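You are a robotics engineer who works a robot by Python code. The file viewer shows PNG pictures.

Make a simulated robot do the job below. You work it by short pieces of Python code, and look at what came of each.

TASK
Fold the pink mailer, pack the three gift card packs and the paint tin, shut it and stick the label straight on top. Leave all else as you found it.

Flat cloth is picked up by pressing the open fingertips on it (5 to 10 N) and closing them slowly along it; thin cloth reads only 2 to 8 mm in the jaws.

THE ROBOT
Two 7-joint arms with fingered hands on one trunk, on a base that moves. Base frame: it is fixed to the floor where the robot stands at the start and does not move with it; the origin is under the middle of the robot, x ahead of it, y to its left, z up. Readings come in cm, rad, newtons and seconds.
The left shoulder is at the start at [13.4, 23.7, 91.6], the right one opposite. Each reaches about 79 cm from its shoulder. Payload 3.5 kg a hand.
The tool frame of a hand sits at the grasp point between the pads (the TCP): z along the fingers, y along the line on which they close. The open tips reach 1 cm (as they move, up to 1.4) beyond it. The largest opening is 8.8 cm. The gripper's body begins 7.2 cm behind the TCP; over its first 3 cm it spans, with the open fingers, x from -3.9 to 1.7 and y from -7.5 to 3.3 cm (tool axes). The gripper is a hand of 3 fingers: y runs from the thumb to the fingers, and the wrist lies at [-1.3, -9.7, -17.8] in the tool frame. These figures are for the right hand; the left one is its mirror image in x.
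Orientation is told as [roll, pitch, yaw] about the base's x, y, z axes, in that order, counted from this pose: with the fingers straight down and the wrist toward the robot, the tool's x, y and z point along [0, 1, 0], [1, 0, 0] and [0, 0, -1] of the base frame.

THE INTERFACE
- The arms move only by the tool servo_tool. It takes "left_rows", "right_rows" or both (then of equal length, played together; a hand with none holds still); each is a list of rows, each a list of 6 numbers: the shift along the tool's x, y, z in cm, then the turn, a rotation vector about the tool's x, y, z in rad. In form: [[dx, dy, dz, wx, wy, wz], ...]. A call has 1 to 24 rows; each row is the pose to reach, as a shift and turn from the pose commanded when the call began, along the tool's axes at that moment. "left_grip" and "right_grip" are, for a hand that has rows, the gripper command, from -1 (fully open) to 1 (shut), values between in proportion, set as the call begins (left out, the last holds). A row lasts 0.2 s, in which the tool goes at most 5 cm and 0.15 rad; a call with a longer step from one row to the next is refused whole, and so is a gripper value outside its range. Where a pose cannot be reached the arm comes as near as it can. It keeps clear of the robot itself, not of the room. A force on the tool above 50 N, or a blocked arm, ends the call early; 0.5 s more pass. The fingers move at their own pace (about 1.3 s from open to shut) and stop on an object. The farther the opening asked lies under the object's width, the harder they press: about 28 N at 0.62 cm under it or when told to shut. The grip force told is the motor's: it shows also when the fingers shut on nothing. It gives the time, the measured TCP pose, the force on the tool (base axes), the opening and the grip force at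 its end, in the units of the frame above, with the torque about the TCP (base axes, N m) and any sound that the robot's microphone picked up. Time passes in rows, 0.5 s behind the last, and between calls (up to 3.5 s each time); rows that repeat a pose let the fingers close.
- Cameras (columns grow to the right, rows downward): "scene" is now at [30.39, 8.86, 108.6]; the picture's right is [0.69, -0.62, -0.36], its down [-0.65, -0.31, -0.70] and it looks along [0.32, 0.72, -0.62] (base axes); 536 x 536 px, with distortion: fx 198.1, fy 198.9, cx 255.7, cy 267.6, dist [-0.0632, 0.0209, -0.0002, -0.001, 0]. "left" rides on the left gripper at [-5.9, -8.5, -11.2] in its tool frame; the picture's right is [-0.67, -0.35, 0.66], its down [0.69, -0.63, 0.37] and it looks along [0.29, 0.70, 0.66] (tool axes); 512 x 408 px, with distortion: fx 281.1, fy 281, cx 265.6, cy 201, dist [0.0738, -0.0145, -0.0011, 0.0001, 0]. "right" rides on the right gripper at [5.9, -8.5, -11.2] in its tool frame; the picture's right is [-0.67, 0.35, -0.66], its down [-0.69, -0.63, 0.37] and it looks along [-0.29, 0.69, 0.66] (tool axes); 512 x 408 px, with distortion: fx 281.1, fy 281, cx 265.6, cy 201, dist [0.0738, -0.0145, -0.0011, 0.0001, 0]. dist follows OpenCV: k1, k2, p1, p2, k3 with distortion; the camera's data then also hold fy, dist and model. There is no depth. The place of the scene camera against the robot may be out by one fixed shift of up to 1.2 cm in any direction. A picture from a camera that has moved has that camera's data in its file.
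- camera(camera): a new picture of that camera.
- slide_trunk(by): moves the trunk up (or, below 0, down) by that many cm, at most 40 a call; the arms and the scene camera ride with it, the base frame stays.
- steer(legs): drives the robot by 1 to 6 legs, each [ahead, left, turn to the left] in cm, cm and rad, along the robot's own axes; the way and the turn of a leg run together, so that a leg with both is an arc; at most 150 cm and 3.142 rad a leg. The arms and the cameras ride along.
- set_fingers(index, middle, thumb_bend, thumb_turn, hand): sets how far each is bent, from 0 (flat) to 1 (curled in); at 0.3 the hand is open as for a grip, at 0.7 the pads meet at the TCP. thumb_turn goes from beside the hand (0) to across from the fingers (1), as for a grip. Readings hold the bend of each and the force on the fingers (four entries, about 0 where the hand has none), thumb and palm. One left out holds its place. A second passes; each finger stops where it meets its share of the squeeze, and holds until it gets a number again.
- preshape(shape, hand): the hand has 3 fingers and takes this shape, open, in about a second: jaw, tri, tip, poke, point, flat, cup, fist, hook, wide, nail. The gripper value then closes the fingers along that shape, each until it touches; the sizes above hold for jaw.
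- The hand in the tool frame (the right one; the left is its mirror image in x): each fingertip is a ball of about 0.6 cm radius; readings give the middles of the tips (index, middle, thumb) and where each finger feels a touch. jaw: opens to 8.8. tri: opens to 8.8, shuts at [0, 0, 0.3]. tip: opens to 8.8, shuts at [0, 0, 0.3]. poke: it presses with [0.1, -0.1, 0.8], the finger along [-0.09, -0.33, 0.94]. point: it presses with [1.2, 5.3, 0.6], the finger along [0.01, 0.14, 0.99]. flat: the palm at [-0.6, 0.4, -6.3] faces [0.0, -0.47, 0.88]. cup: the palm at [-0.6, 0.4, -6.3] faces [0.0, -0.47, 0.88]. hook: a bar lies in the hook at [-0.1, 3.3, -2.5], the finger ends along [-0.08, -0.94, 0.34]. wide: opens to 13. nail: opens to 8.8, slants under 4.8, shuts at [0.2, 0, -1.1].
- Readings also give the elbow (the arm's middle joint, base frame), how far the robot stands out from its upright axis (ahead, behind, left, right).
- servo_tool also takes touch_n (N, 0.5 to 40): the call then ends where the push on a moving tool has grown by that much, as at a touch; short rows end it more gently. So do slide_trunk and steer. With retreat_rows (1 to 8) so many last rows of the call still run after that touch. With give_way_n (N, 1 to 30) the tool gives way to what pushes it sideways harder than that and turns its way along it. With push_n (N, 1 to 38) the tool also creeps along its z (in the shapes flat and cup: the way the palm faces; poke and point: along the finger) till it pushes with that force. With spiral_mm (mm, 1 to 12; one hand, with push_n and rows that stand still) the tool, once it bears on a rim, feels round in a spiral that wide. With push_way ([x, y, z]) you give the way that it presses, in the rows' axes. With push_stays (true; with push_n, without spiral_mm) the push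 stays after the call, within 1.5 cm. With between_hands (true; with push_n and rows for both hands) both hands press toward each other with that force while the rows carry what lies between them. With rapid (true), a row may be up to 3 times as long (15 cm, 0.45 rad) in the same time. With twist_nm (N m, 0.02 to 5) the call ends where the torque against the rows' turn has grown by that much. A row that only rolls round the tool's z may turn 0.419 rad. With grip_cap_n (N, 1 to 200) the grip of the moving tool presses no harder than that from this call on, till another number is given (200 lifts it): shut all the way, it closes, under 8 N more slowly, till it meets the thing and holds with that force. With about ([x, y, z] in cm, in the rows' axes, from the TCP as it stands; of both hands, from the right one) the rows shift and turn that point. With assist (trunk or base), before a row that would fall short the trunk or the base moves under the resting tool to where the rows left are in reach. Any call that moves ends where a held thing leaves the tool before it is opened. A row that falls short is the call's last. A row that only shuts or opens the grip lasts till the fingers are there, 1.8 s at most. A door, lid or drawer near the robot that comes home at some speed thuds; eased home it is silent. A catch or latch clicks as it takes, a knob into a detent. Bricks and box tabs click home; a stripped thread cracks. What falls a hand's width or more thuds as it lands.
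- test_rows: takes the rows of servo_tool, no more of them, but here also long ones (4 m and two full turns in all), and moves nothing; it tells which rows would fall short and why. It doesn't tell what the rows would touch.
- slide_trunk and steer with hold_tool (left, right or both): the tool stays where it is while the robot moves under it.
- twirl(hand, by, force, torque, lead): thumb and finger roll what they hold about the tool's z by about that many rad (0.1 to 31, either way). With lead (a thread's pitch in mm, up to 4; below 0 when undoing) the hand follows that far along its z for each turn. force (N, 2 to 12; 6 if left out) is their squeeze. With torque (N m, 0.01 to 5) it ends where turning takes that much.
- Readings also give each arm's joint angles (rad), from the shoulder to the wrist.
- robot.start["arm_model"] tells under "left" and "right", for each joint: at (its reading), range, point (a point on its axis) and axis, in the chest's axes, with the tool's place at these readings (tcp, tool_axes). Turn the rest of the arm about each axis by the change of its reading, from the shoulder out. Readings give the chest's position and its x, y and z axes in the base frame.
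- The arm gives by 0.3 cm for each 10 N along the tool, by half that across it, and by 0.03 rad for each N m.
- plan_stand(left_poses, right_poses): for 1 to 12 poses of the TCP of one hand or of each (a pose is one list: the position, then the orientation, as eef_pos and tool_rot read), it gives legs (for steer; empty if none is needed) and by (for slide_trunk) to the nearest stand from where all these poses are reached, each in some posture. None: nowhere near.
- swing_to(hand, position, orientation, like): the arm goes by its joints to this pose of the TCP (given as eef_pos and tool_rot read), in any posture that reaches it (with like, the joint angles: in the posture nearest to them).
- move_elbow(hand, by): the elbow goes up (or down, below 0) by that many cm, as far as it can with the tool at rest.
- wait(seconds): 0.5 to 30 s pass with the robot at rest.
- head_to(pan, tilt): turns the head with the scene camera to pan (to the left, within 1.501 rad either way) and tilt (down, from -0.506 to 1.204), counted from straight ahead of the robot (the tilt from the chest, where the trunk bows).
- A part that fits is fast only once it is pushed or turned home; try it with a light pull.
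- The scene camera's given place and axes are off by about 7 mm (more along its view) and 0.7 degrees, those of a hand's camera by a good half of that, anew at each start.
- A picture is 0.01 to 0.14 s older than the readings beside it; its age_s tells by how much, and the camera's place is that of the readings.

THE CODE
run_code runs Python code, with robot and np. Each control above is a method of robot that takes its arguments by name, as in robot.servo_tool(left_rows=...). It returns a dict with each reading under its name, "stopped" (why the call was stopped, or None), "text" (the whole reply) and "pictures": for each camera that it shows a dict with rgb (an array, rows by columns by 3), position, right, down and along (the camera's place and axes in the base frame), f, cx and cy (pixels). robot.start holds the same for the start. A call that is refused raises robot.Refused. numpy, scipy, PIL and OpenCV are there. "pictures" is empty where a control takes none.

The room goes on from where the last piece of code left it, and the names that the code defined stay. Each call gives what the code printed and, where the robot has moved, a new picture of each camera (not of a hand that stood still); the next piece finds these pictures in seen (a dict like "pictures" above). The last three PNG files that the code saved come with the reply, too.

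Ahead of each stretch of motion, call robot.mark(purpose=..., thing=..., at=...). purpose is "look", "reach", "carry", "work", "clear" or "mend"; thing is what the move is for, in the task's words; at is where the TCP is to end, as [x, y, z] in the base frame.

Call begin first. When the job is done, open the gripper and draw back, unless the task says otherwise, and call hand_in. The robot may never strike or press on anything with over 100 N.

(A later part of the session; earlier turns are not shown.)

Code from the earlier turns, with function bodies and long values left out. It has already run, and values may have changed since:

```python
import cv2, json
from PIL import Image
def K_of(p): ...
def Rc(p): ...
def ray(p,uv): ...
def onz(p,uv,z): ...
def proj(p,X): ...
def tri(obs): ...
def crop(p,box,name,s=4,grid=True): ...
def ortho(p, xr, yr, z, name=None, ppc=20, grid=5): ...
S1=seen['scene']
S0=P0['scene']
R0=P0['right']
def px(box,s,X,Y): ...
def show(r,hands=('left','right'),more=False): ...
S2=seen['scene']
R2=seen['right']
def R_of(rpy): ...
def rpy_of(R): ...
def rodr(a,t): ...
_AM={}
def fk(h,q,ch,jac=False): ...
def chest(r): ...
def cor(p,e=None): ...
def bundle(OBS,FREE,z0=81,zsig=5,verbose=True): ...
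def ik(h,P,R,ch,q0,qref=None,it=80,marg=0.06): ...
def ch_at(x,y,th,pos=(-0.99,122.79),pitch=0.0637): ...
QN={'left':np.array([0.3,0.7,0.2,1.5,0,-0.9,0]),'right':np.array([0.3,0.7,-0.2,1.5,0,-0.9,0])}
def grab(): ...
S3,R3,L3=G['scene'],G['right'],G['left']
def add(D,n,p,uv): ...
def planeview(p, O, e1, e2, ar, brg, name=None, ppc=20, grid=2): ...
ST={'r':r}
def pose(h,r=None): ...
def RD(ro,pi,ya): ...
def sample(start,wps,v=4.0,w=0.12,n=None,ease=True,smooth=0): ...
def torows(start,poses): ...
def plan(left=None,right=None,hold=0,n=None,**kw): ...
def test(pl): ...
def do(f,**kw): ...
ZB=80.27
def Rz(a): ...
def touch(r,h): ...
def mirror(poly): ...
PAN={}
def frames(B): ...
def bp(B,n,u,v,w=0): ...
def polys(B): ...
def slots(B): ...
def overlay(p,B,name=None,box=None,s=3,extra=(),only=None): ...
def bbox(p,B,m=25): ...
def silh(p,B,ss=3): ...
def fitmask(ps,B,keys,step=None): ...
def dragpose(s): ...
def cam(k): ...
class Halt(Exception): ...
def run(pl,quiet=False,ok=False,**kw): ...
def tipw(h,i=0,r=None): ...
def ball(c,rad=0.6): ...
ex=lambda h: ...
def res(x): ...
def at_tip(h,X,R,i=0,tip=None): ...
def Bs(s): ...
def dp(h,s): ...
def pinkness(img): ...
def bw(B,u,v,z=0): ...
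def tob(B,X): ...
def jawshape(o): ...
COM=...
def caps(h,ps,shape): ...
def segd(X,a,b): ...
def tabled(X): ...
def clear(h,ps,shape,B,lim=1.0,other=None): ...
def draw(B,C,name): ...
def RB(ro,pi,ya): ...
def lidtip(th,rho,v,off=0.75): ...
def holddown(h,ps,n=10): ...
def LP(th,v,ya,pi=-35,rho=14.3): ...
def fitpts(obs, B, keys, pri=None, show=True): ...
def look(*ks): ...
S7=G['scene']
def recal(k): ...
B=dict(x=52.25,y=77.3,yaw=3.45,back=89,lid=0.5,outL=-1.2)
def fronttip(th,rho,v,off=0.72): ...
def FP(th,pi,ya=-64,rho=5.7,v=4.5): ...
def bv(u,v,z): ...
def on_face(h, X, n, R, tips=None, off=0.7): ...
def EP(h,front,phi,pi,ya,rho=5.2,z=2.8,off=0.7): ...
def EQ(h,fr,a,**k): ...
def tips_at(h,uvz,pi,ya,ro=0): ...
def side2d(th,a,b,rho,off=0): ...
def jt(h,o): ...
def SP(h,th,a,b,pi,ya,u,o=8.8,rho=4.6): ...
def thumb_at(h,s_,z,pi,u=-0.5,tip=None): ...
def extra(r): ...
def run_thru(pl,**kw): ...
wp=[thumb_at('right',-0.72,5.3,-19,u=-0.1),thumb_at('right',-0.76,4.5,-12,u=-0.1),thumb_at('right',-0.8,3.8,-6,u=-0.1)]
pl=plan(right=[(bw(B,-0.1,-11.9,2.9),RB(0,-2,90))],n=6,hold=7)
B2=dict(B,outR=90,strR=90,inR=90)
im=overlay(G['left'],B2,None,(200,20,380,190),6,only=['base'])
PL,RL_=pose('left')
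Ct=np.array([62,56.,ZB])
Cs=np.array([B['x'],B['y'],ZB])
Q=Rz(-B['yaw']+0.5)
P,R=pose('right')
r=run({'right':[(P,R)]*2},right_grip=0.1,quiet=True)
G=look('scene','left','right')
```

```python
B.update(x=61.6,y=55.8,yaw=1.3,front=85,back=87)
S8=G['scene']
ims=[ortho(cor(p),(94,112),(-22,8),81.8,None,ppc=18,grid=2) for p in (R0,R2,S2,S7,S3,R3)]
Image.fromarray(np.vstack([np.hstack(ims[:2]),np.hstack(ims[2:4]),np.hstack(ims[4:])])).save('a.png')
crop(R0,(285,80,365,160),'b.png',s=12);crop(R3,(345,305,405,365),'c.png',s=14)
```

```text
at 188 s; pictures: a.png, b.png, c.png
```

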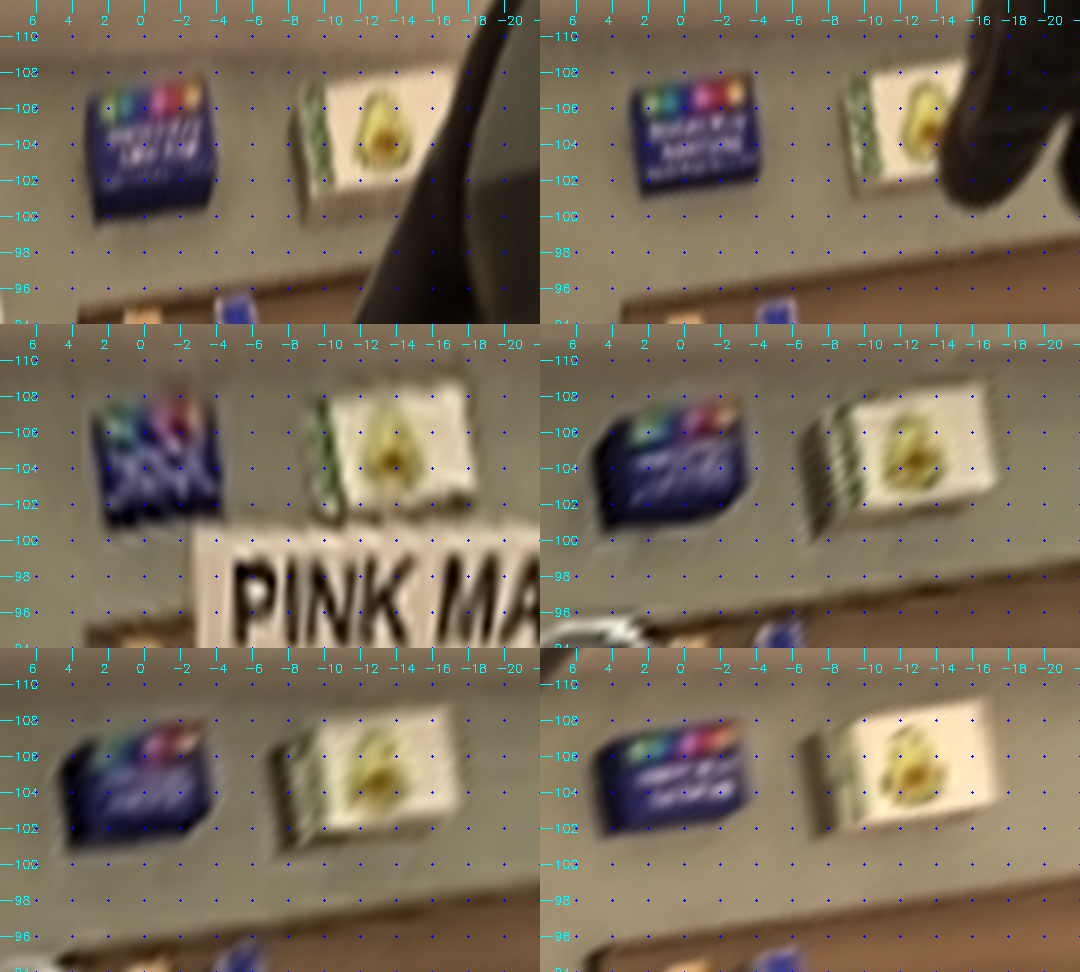

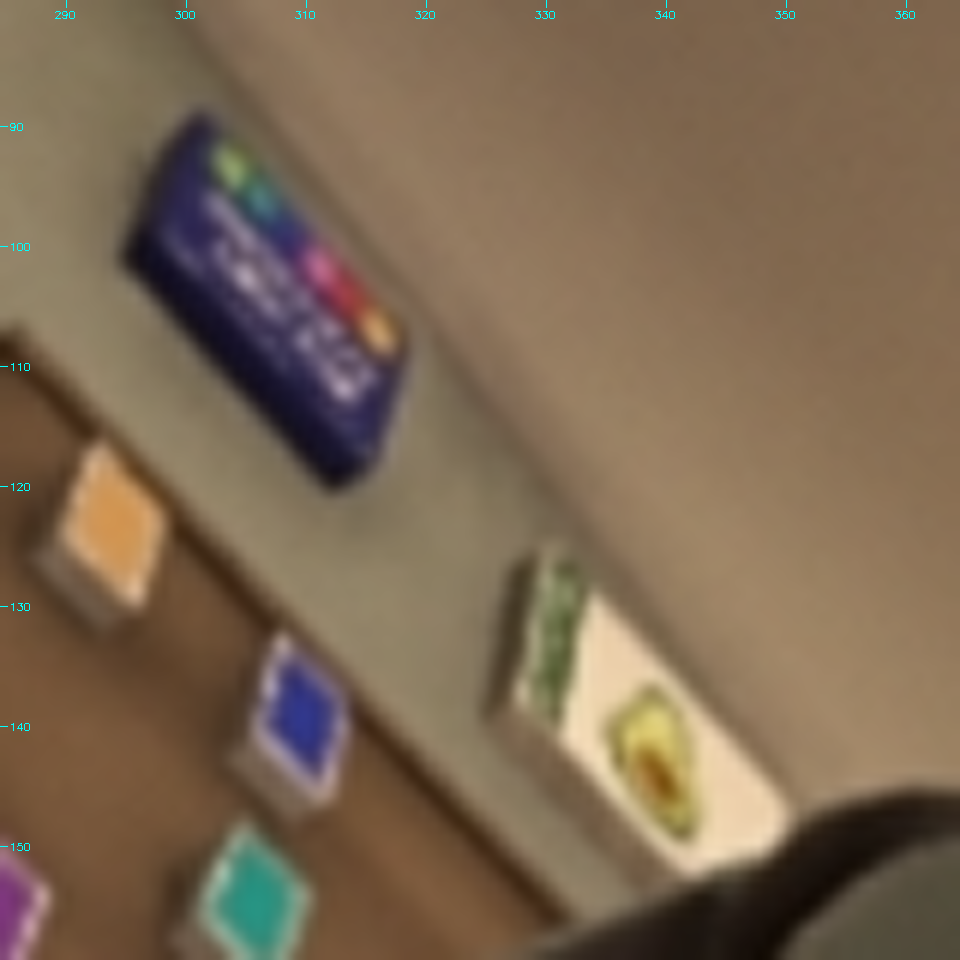

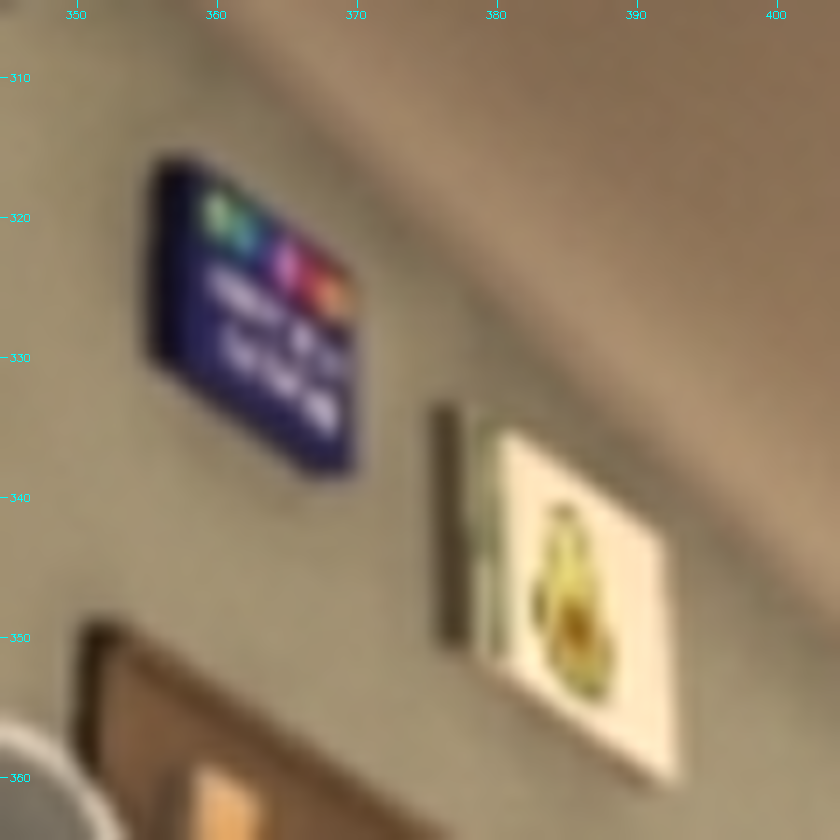

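```python
p=cam('scene'); S9=p
Image.fromarray(cv2.resize(p['rgb'],None,fx=2,fy=2,interpolation=cv2.INTER_CUBIC)).save('a.png')
for k in ['S0','S1','S2','S3','S7','S8','R0','R2','R3','L0','L2']:
    q=globals()[k]; print(k,np.round(q['position'],1),np.round(q['along'],2))
Image.fromarray(cv2.resize(S1['rgb'],None,fx=2,fy=2,interpolation=cv2.INTER_CUBIC)).save('b.png')
Image.fromarray(cv2.resize(S2['rgb'],None,fx=2,fy=2,interpolation=cv2.INTER_CUBIC)).save('c.png')
print(ST['r']['text'])
```

```text
S0 [ 30.4   8.9 108.6] [ 0.32  0.72 -0.62]
S1 [ 34.4  -3.7 108.4] [ 0.69 -0.33 -0.64]
S2 [ 13.3  -3.6 147.7] [ 0.89 -0.33 -0.3 ]
S3 [ 27.3  70.7 141.5] [ 0.61 -0.01 -0.79]
S7 [ 32.2  70.6 130.2] [ 0.53 -0.   -0.85]
S8 [ 27.9  70.4 140.2] [ 0.6 -0.  -0.8]
R0 [ 37.9  10.1 112. ] [ 0.69 -0.29 -0.66]
R2 [ 37.9  10.1 139.9] [ 0.69 -0.29 -0.66]
R3 [ 53.8  80.4 140. ] [ 0.69 -0.29 -0.66]
L0 [ 22.1  41.  107. ] [ 0.69  0.28 -0.66]
L2 [ 22.3  41.2 134.9] [ 0.7   0.28 -0.66]
t: 188.2
left_eef_pos: [49.88, 84.83, 93.32]
left_tool_rot: [0.009, -0.136, -0.94]
left_force: [-0.3, -0.4, -0.3]
left_mean force: [-0.02, 0.01, 0.02]
left_wrist_torque: [-0.01, -0.05, 0.02]
left_opening: 0.01
left_grasp_force: 0.1
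left_shape: poke
left_bend: [0.71, 0.93, 1.0, 1.0]
left_finger forces: [0.0, 0.0, 0.0, 0.0, 0.0, 0.0]
left_fingertips: [[-0.17, 0.12, 0.34], [0.84, -0.26, -4.07], [-0.45, -0.25, -3.45]]
left_joint angles: [1.367, 1.361, -1.843, 2.435, 0.422, -0.576, 1.311]
left_elbow: [38.13, 118.79, 125.25]
right_eef_pos: [61.94, 44.21, 83.32]
right_tool_rot: [0.003, -0.041, 1.583]
right_force: [-1.3, 0.3, 0.3]
right_mean force: [-0.11, 0.22, 0.61]
right_wrist_torque: [0.01, 0.02, -0.01]
right_opening: 3.82
right_grasp_force: 0.1
right_shape: jaw
right_bend: [0.52, 0.52, 0.53, 1.0]
right_finger forces: [0.1, 0.0, 0.0, 0.0, 0.0, 0.0]
right_fingertips: [[0.48, 2.5, 0.28], [-0.93, 2.64, 0.29], [-0.04, -2.68, 0.31]]
right_joint angles: [1.34, 1.061, -1.953, 1.353, -0.553, 0.848, 1.037]
right_elbow: [43.5, 26.85, 120.81]
right joints allow a turn about the tool's z of: [2.618, -4.189]
trunk travel left (down, up): [-29.2, 16.2]
robot x, y, heading: [15.8, 70.56, -0.004]
stands out: [53.3, 23.6, 55.8, 51.0]
chest position: [15.29, 70.43, 121.66]
chest axes: [[0.9972, -0.0063, -0.0739], [0.0064, 1.0, 0.0001], [0.0739, -0.0006, 0.9973]]
head pan, tilt: [-0.002, 0.848]
at 188 s; pictures: a.png, b.png, c.png
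```

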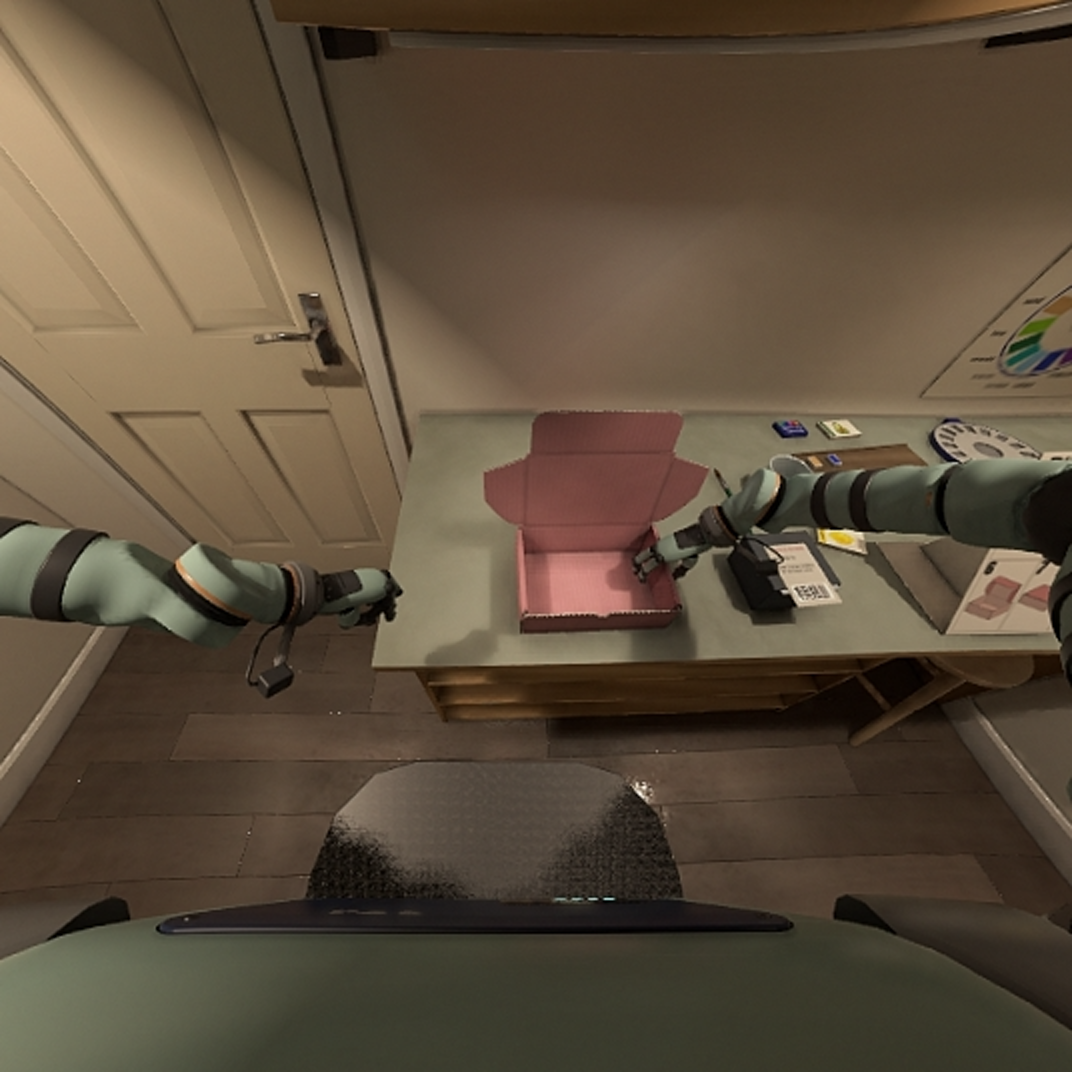

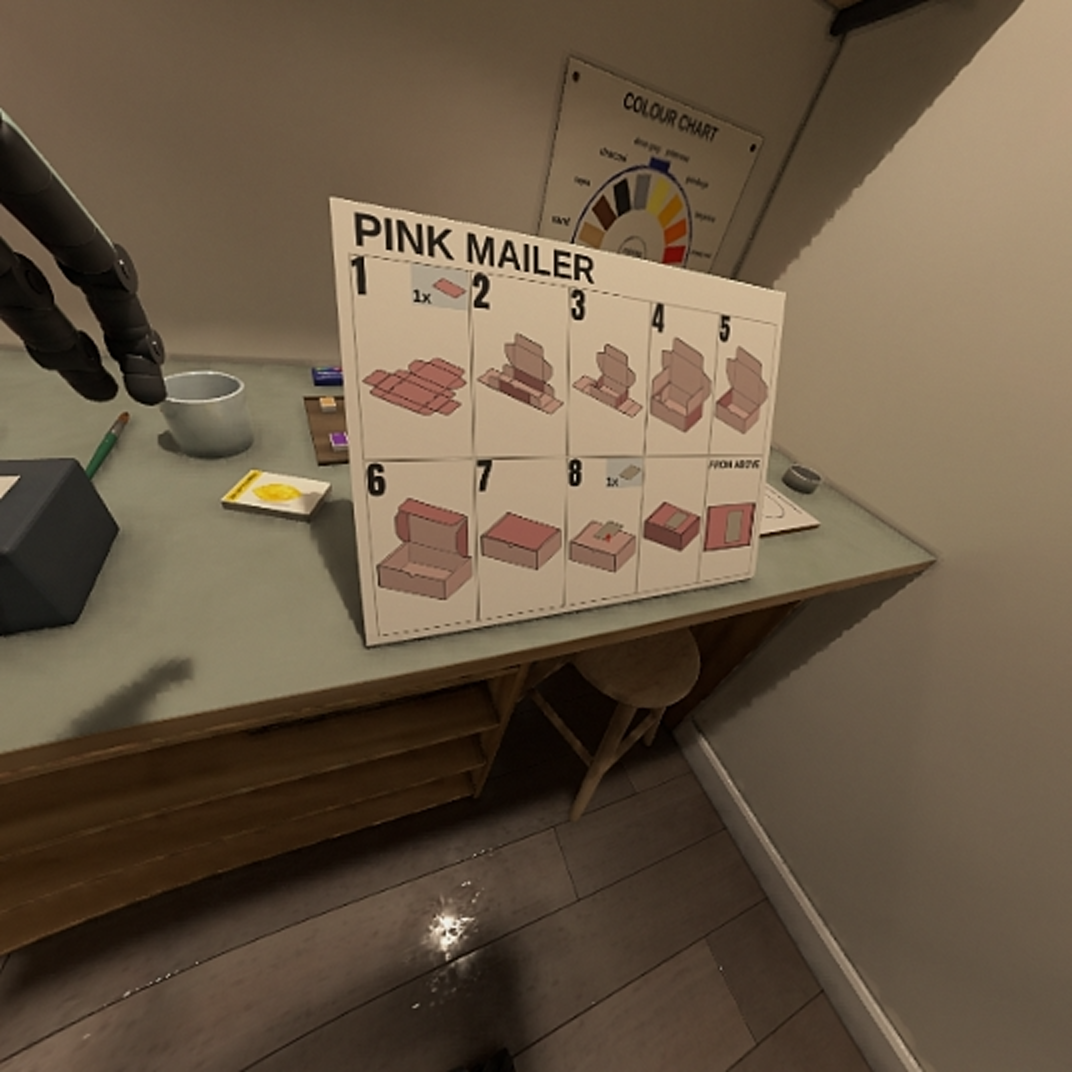

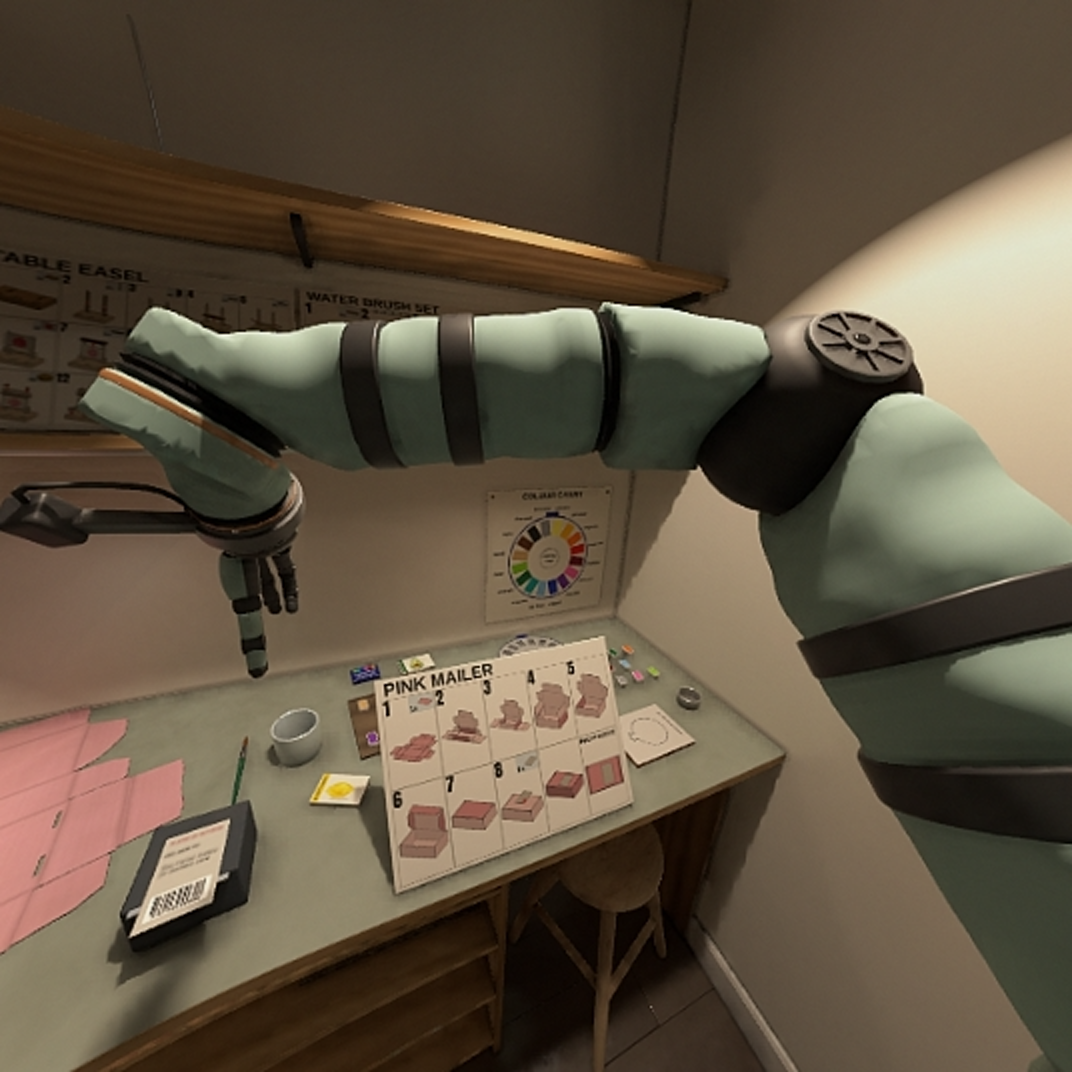

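```python
crop(S9,(370,195,460,285),'a.png',s=11)
crop(S2,(140,310,240,410),'b.png',s=10)
Image.fromarray(cv2.resize(R3['rgb'],None,fx=2,fy=2,interpolation=cv2.INTER_CUBIC)).save('c.png')
print(PAN.keys())
```

```text
dict_keys(['base', 'front', 'back', 'lid', 'tuck', 'efL', 'ebL', 'outL', 'strL', 'inL', 'dustL', 'efR', 'ebR', 'outR', 'strR', 'inR', 'dustR'])
at 188 s; pictures: a.png, b.png, c.png
```

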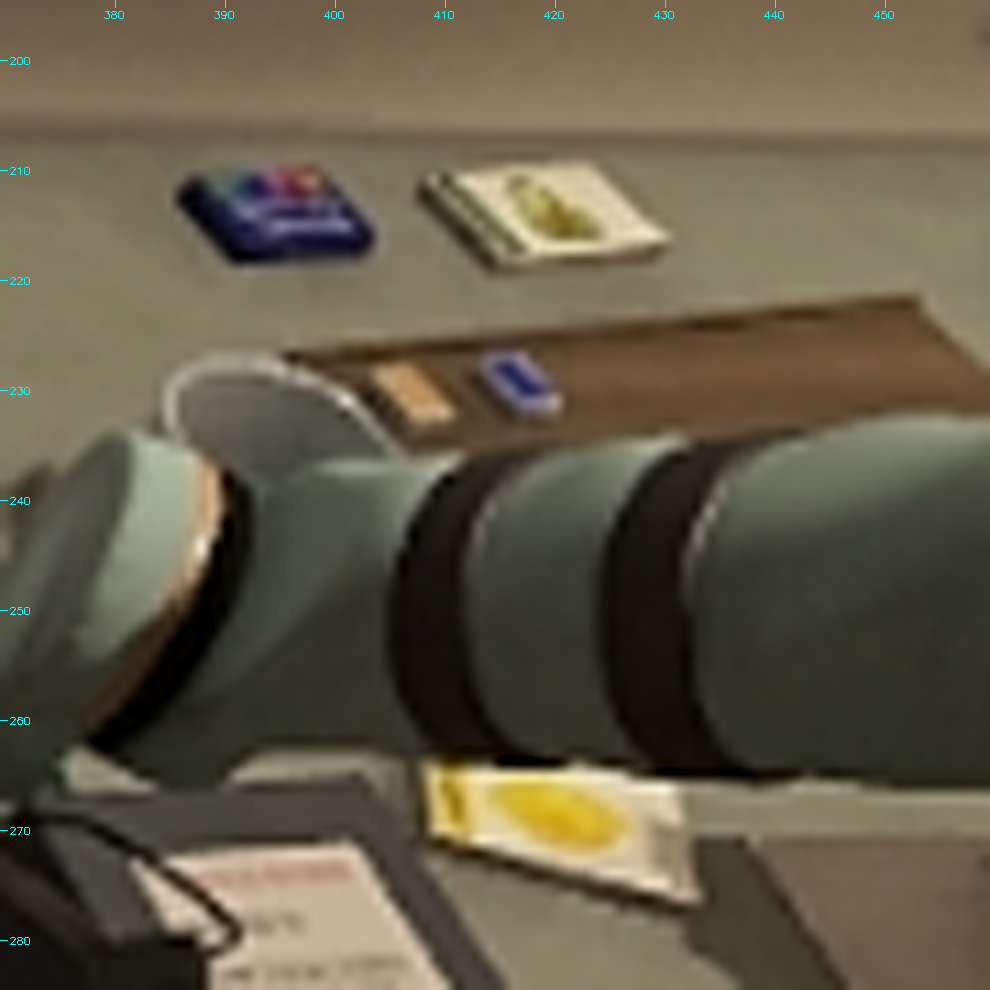

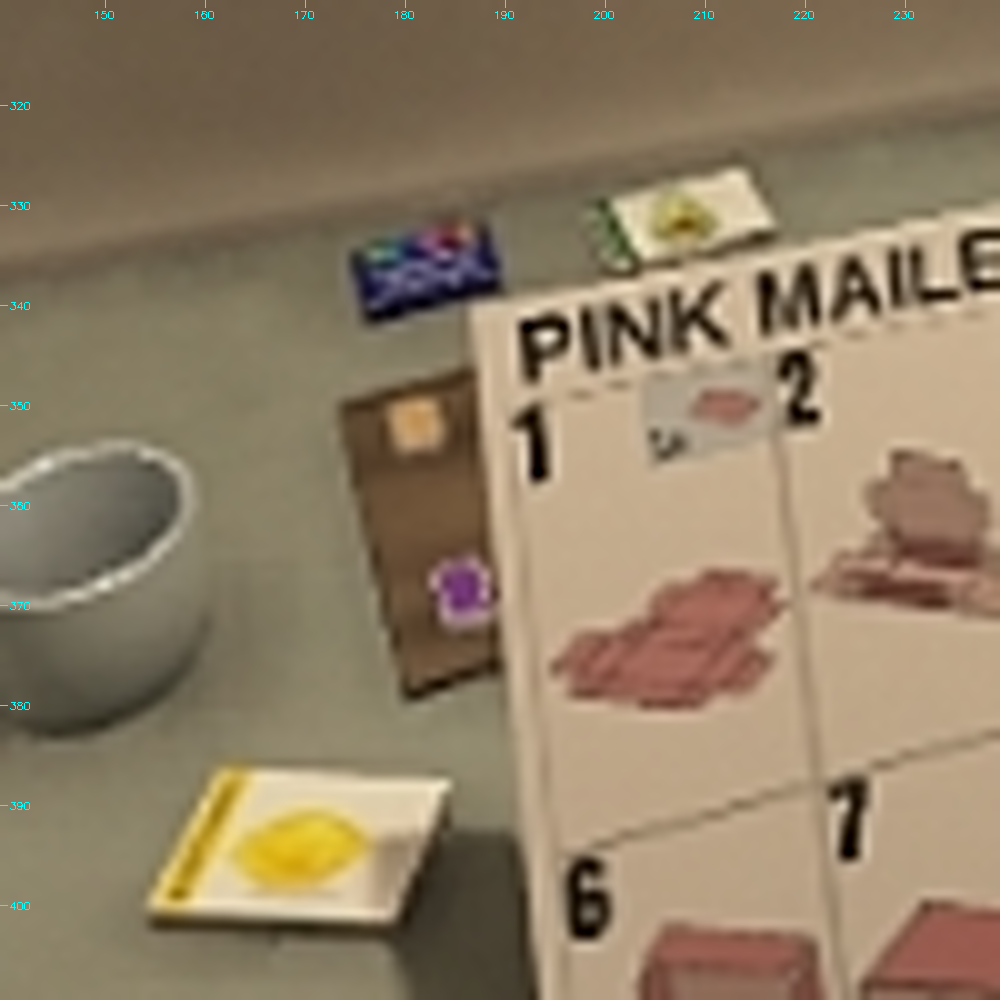

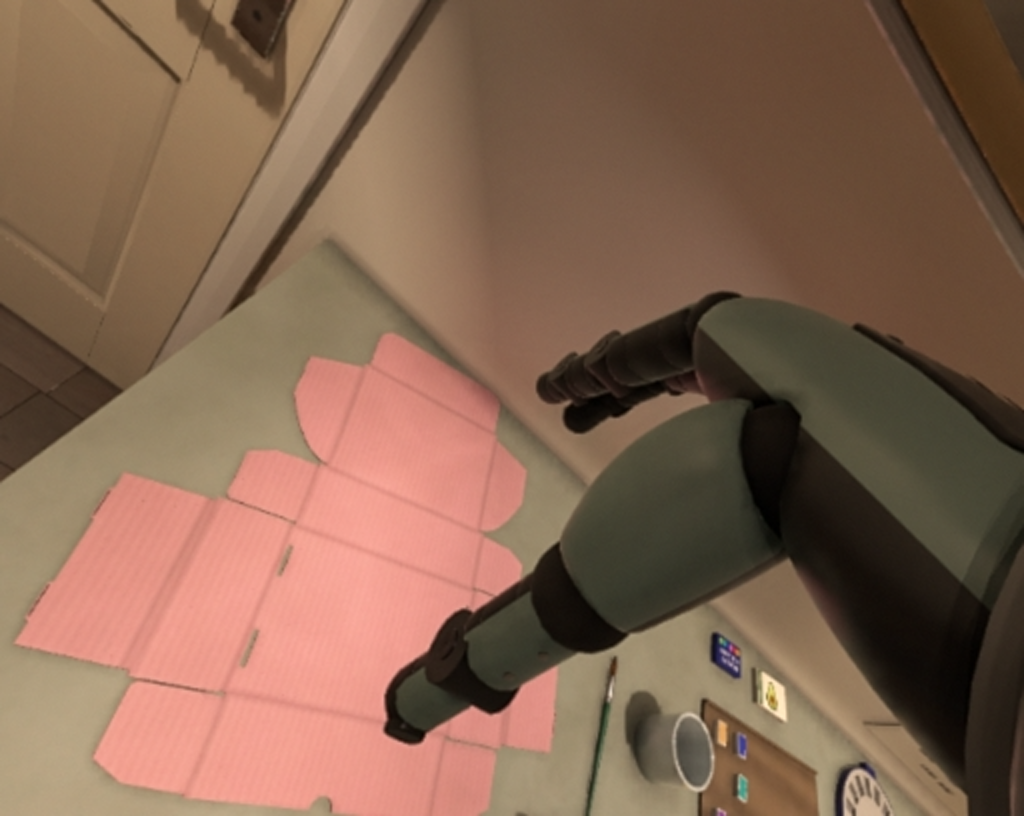

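```python
ims=[ortho(cor(q),(45,115),(-85,35),80.5,None,ppc=8,grid=10) for q in (S3,S8,S7,S2)]
Image.fromarray(np.vstack(ims[:2])).save('a.png');Image.fromarray(np.vstack(ims[2:])).save('b.png')
crop(S3,(380,180,536,340),'c.png',s=6)
```

```text
at 188 s; pictures: a.png, b.png, c.png
```

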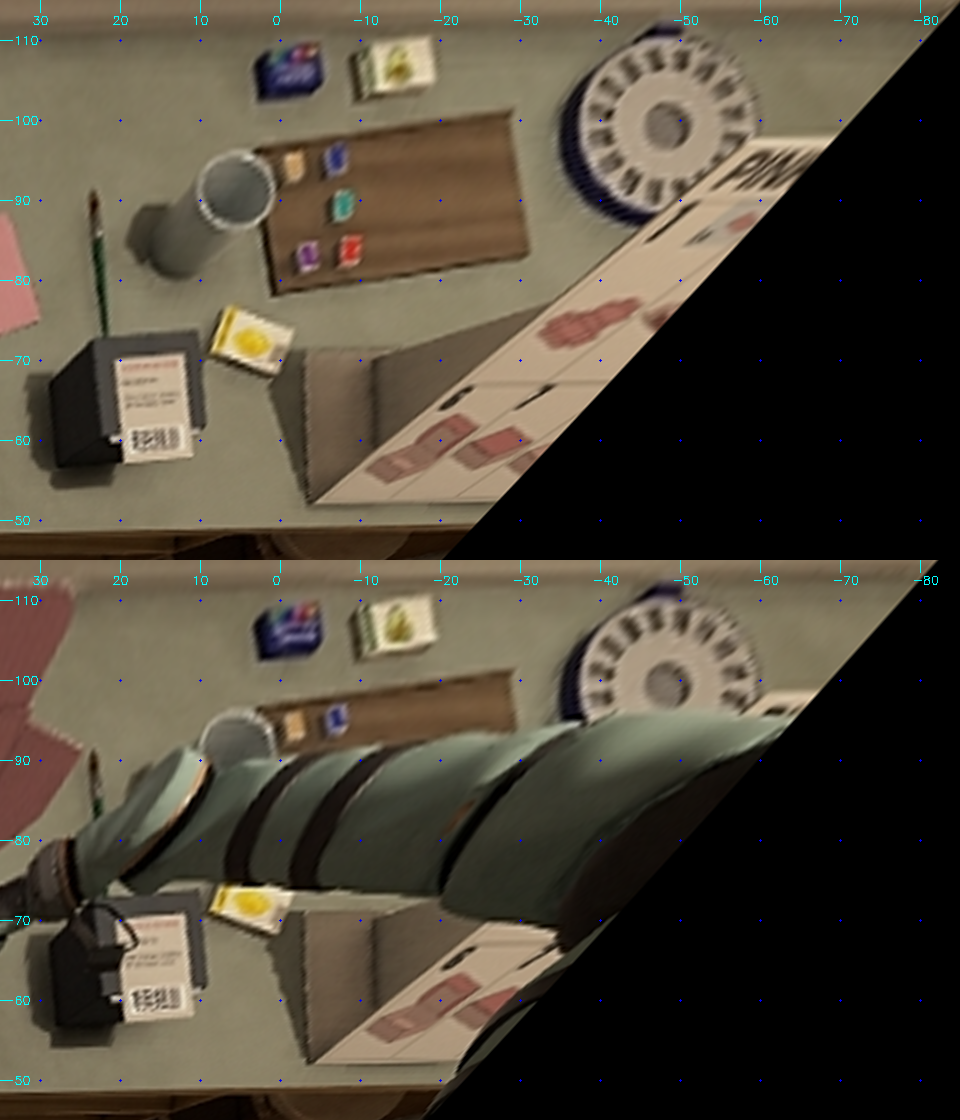

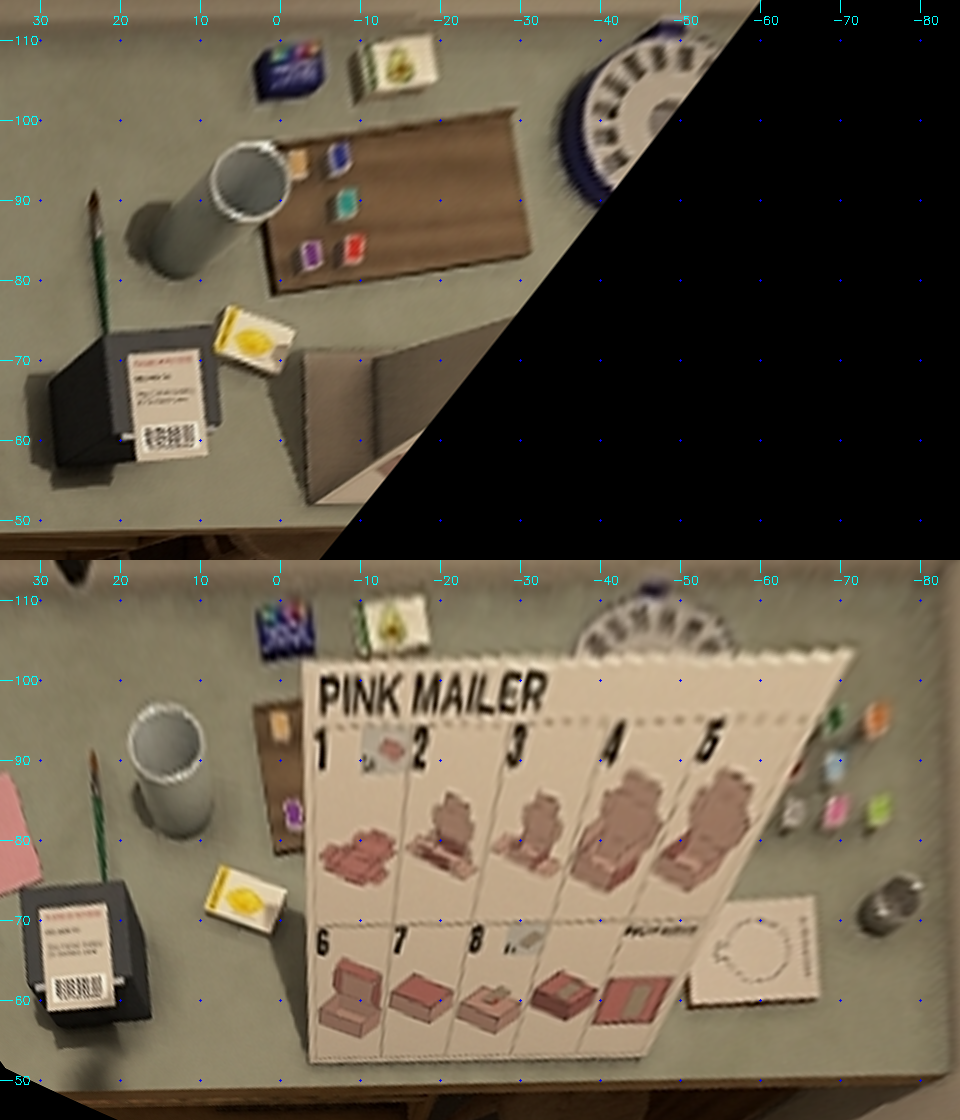

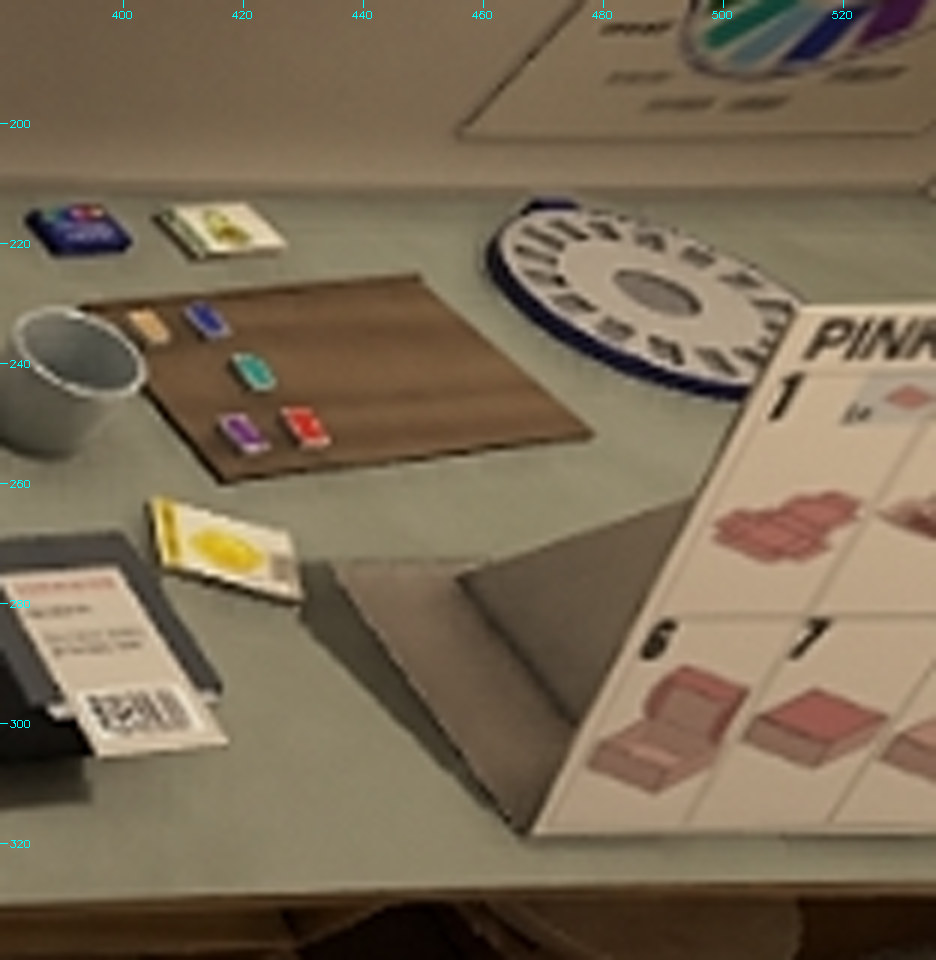

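```python
def P6(P,R): return [float(v) for v in list(P)+list(rpy_of(R))]
g_lem=([72,4.2,81.3],RD(0,0,-19.5));g_tin=([104.6,-0.6,81.4],RD(0,0,8));g_avo=([105,-13.2,81.3],RD(0,0,9));g_box=([61.6,55.8,81.6],RD(0,0,0))
for h in ('left','right'):
    for nm,L in (('all',[g_lem,g_tin,g_avo,g_box]),('no box',[g_lem,g_tin,g_avo]),('lem',[g_lem,g_box])):
        t=robot.plan_stand(**{h+'_poses':[P6(*g) for g in L]});print(h,nm,t['text'])
print(QN)
for h in ('left',): print(_AM[h]['rg']); print(np.round(fk(h,np.array(ST['r'][h+'_joint angles']),chest(ST['r']))[2],1))
print(COM)
print(robot.start['text'])
```

```text
left all legs: [[15.0, -52.5, 0.0], [0.0, 0.0, -1.571]]
by: 0.0
left no box legs: [[7.5, -82.5, 0.0], [0.0, 0.0, -1.047]]
by: -20.0
left lem legs: [[7.5, -52.5, 0.0]]
by: -10.0
right all legs: [[15.0, -67.5, 0.0], [0.0, 0.0, 1.571]]
by: 0.0
right no box legs: [[15.0, -60.0, 0.0]]
by: -20.0
right lem legs: [[7.5, -7.5, 0.0]]
by: -10.0
{'left': array([ 0.3,  0.7,  0.2,  1.5,  0. , -0.9,  0. ]), 'right': array([ 0.3,  0.7, -0.2,  1.5,  0. , -0.9,  0. ])}
[[-1.152  2.967]
 [-0.401  2.566]
 [-2.566  2.566]
 [ 0.035  2.513]
 [-2.862  2.862]
 [-2.862  2.862]
 [-3.002  3.002]]
[[ 19.   87.6 121.4]
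 [ 21.1  93.8 122.8]
 [ 25.5 101.6 124. ]
 [ 38.  118.8 125. ]
 [ 41.4 111.8 119.4]
 [ 43.3  95.  109.8]
 [ 45.6  91.9 105.9]]
[((-1.3, -4.3, -10.6), (-1.3, -6.4, -13.4), 3.2, 'flange'), ((-1.3, -7.5, -14.9), (-1.3, -9.7, -17.8), 4.3, 'wrist'), ((-0.6, -2.5, -9), (-0.3, 1.6, -6.3), 1.8, 'palm'), ((6.2, -9.2, -11.9), (6.2, -9.2, -11.9), 2.1, 'cam'), ((1.5, -5.5, -11.5), (6.2, -9.2, -11.9), 0.7, 'strut')]
t: 0.0
left_eef_pos: [30.53, 47.05, 95.71]
left_tool_rot: [-0.002, 0.002, 0.001]
left_force: [-0.2, -0.6, 0.0]
left_wrist_torque: [-0.01, 0.02, 0.0]
left_opening: 8.75
left_grasp_force: 0.1
left_shape: jaw
left_bend: [0.3, 0.3, 0.3, 0.97]
left_finger forces: [0.1, 0.0, 0.0, 0.0, 0.0, 0.0]
left_fingertips: [[-0.5, 4.84, 0.21], [0.97, 5.02, 0.3], [-0.04, -5.06, 0.12]]
left_joint angles: [-1.115, 1.012, 2.114, 2.124, 2.653, -1.649, 0.527]
left_elbow: [-4.49, 46.66, 99.7]
right_eef_pos: [46.42, 4.13, 100.89]
right_tool_rot: [0.0, 0.002, 0.001]
right_force: [-0.1, -0.2, -0.1]
right_wrist_torque: [0.0, -0.02, -0.01]
right_opening: 8.75
right_grasp_force: 0.1
right_shape: jaw
right_bend: [0.3, 0.3, 0.3, 0.97]
right_finger forces: [0.0, 0.0, 0.1, 0.0, 0.0, 0.0]
right_fingertips: [[0.53, 4.9, 0.29], [-0.84, 4.99, 0.35], [0.01, -5.0, 0.11]]
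right_joint angles: [2.93, 0.791, -1.487, 1.785, -1.941, 1.932, -2.175]
right_elbow: [35.24, -25.71, 116.52]
trunk travel left (down, up): [-2.5, 43.0]
robot x, y, heading: [0.02, 0.26, 0.007]
stands out: [52.8, 25.0, 55.0, 30.6]
chest position: [11.18, 0.2, 91.51]
chest axes: [[0.8847, -0.0007, -0.4661], [0.0, 1.0, -0.0016], [0.4661, 0.0014, 0.8847]]
head pan, tilt: [0.897, 0.405]
at 188 s; pictures: scene
```

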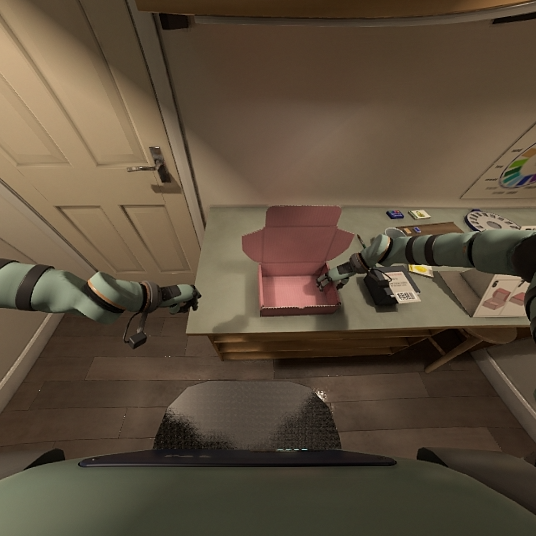

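```python
q=cor(S9);print(q['position'])
pts=[(247,380),(210,381),(186,386),(169,403),(159,428),(153,448),(285,381),(310,386),(326,403),(337,428),(341,448)]
for z in (10,20,30,50,80):
    print(z,np.round(onz(q,np.array(pts,float),z)[:,:2]-[15.8,70.56],1).tolist())
im=np.clip(S9['rgb'].astype(float)*2.2,0,255).astype('u1');crop(im,(130,320,400,480),'a.png',s=4)
im=np.clip(S7['rgb'].astype(float)*2.2,0,255).astype('u1');crop(im,(100,280,436,536),'b.png',s=3)
im=np.clip(S0['rgb'].astype(float)*2,0,255).astype('u1');crop(im,(0,0,536,536),'c.png',s=2)
```

```text
[ 27.218  69.55  139.752]
10 [[27.9, 2.2], [27.3, 23.7], [24.6, 37.1], [16.2, 44.9], [5.1, 47.5], [-2.7, 48.3], [27.3, -20.0], [24.5, -34.3], [15.9, -42.0], [4.7, -45.6], [-3.3, -45.7]]
20 [[26.7, 1.9], [26.1, 21.8], [23.6, 34.2], [15.8, 41.4], [5.6, 43.7], [-1.6, 44.5], [26.1, -18.5], [23.5, -31.7], [15.6, -38.8], [5.2, -42.2], [-2.1, -42.3]]
30 [[25.4, 1.7], [24.9, 19.8], [22.6, 31.2], [15.5, 37.9], [6.1, 40.0], [-0.5, 40.7], [24.8, -17.1], [22.5, -29.2], [15.3, -35.7], [5.8, -38.7], [-1.0, -38.9]]
50 [[22.8, 1.2], [22.4, 16.0], [20.5, 25.4], [14.7, 30.8], [7.1, 32.5], [1.6, 33.1], [22.4, -14.1], [20.5, -24.0], [14.6, -29.4], [6.8, -31.9], [1.3, -32.0]]
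80 [[19.0, 0.5], [18.7, 10.3], [17.5, 16.6], [13.6, 20.1], [8.5, 21.3], [4.9, 21.7], [18.7, -9.8], [17.4, -16.3], [13.5, -19.9], [8.3, -21.5], [4.7, -21.6]]
at 188 s; pictures: a.png, b.png, c.png
```

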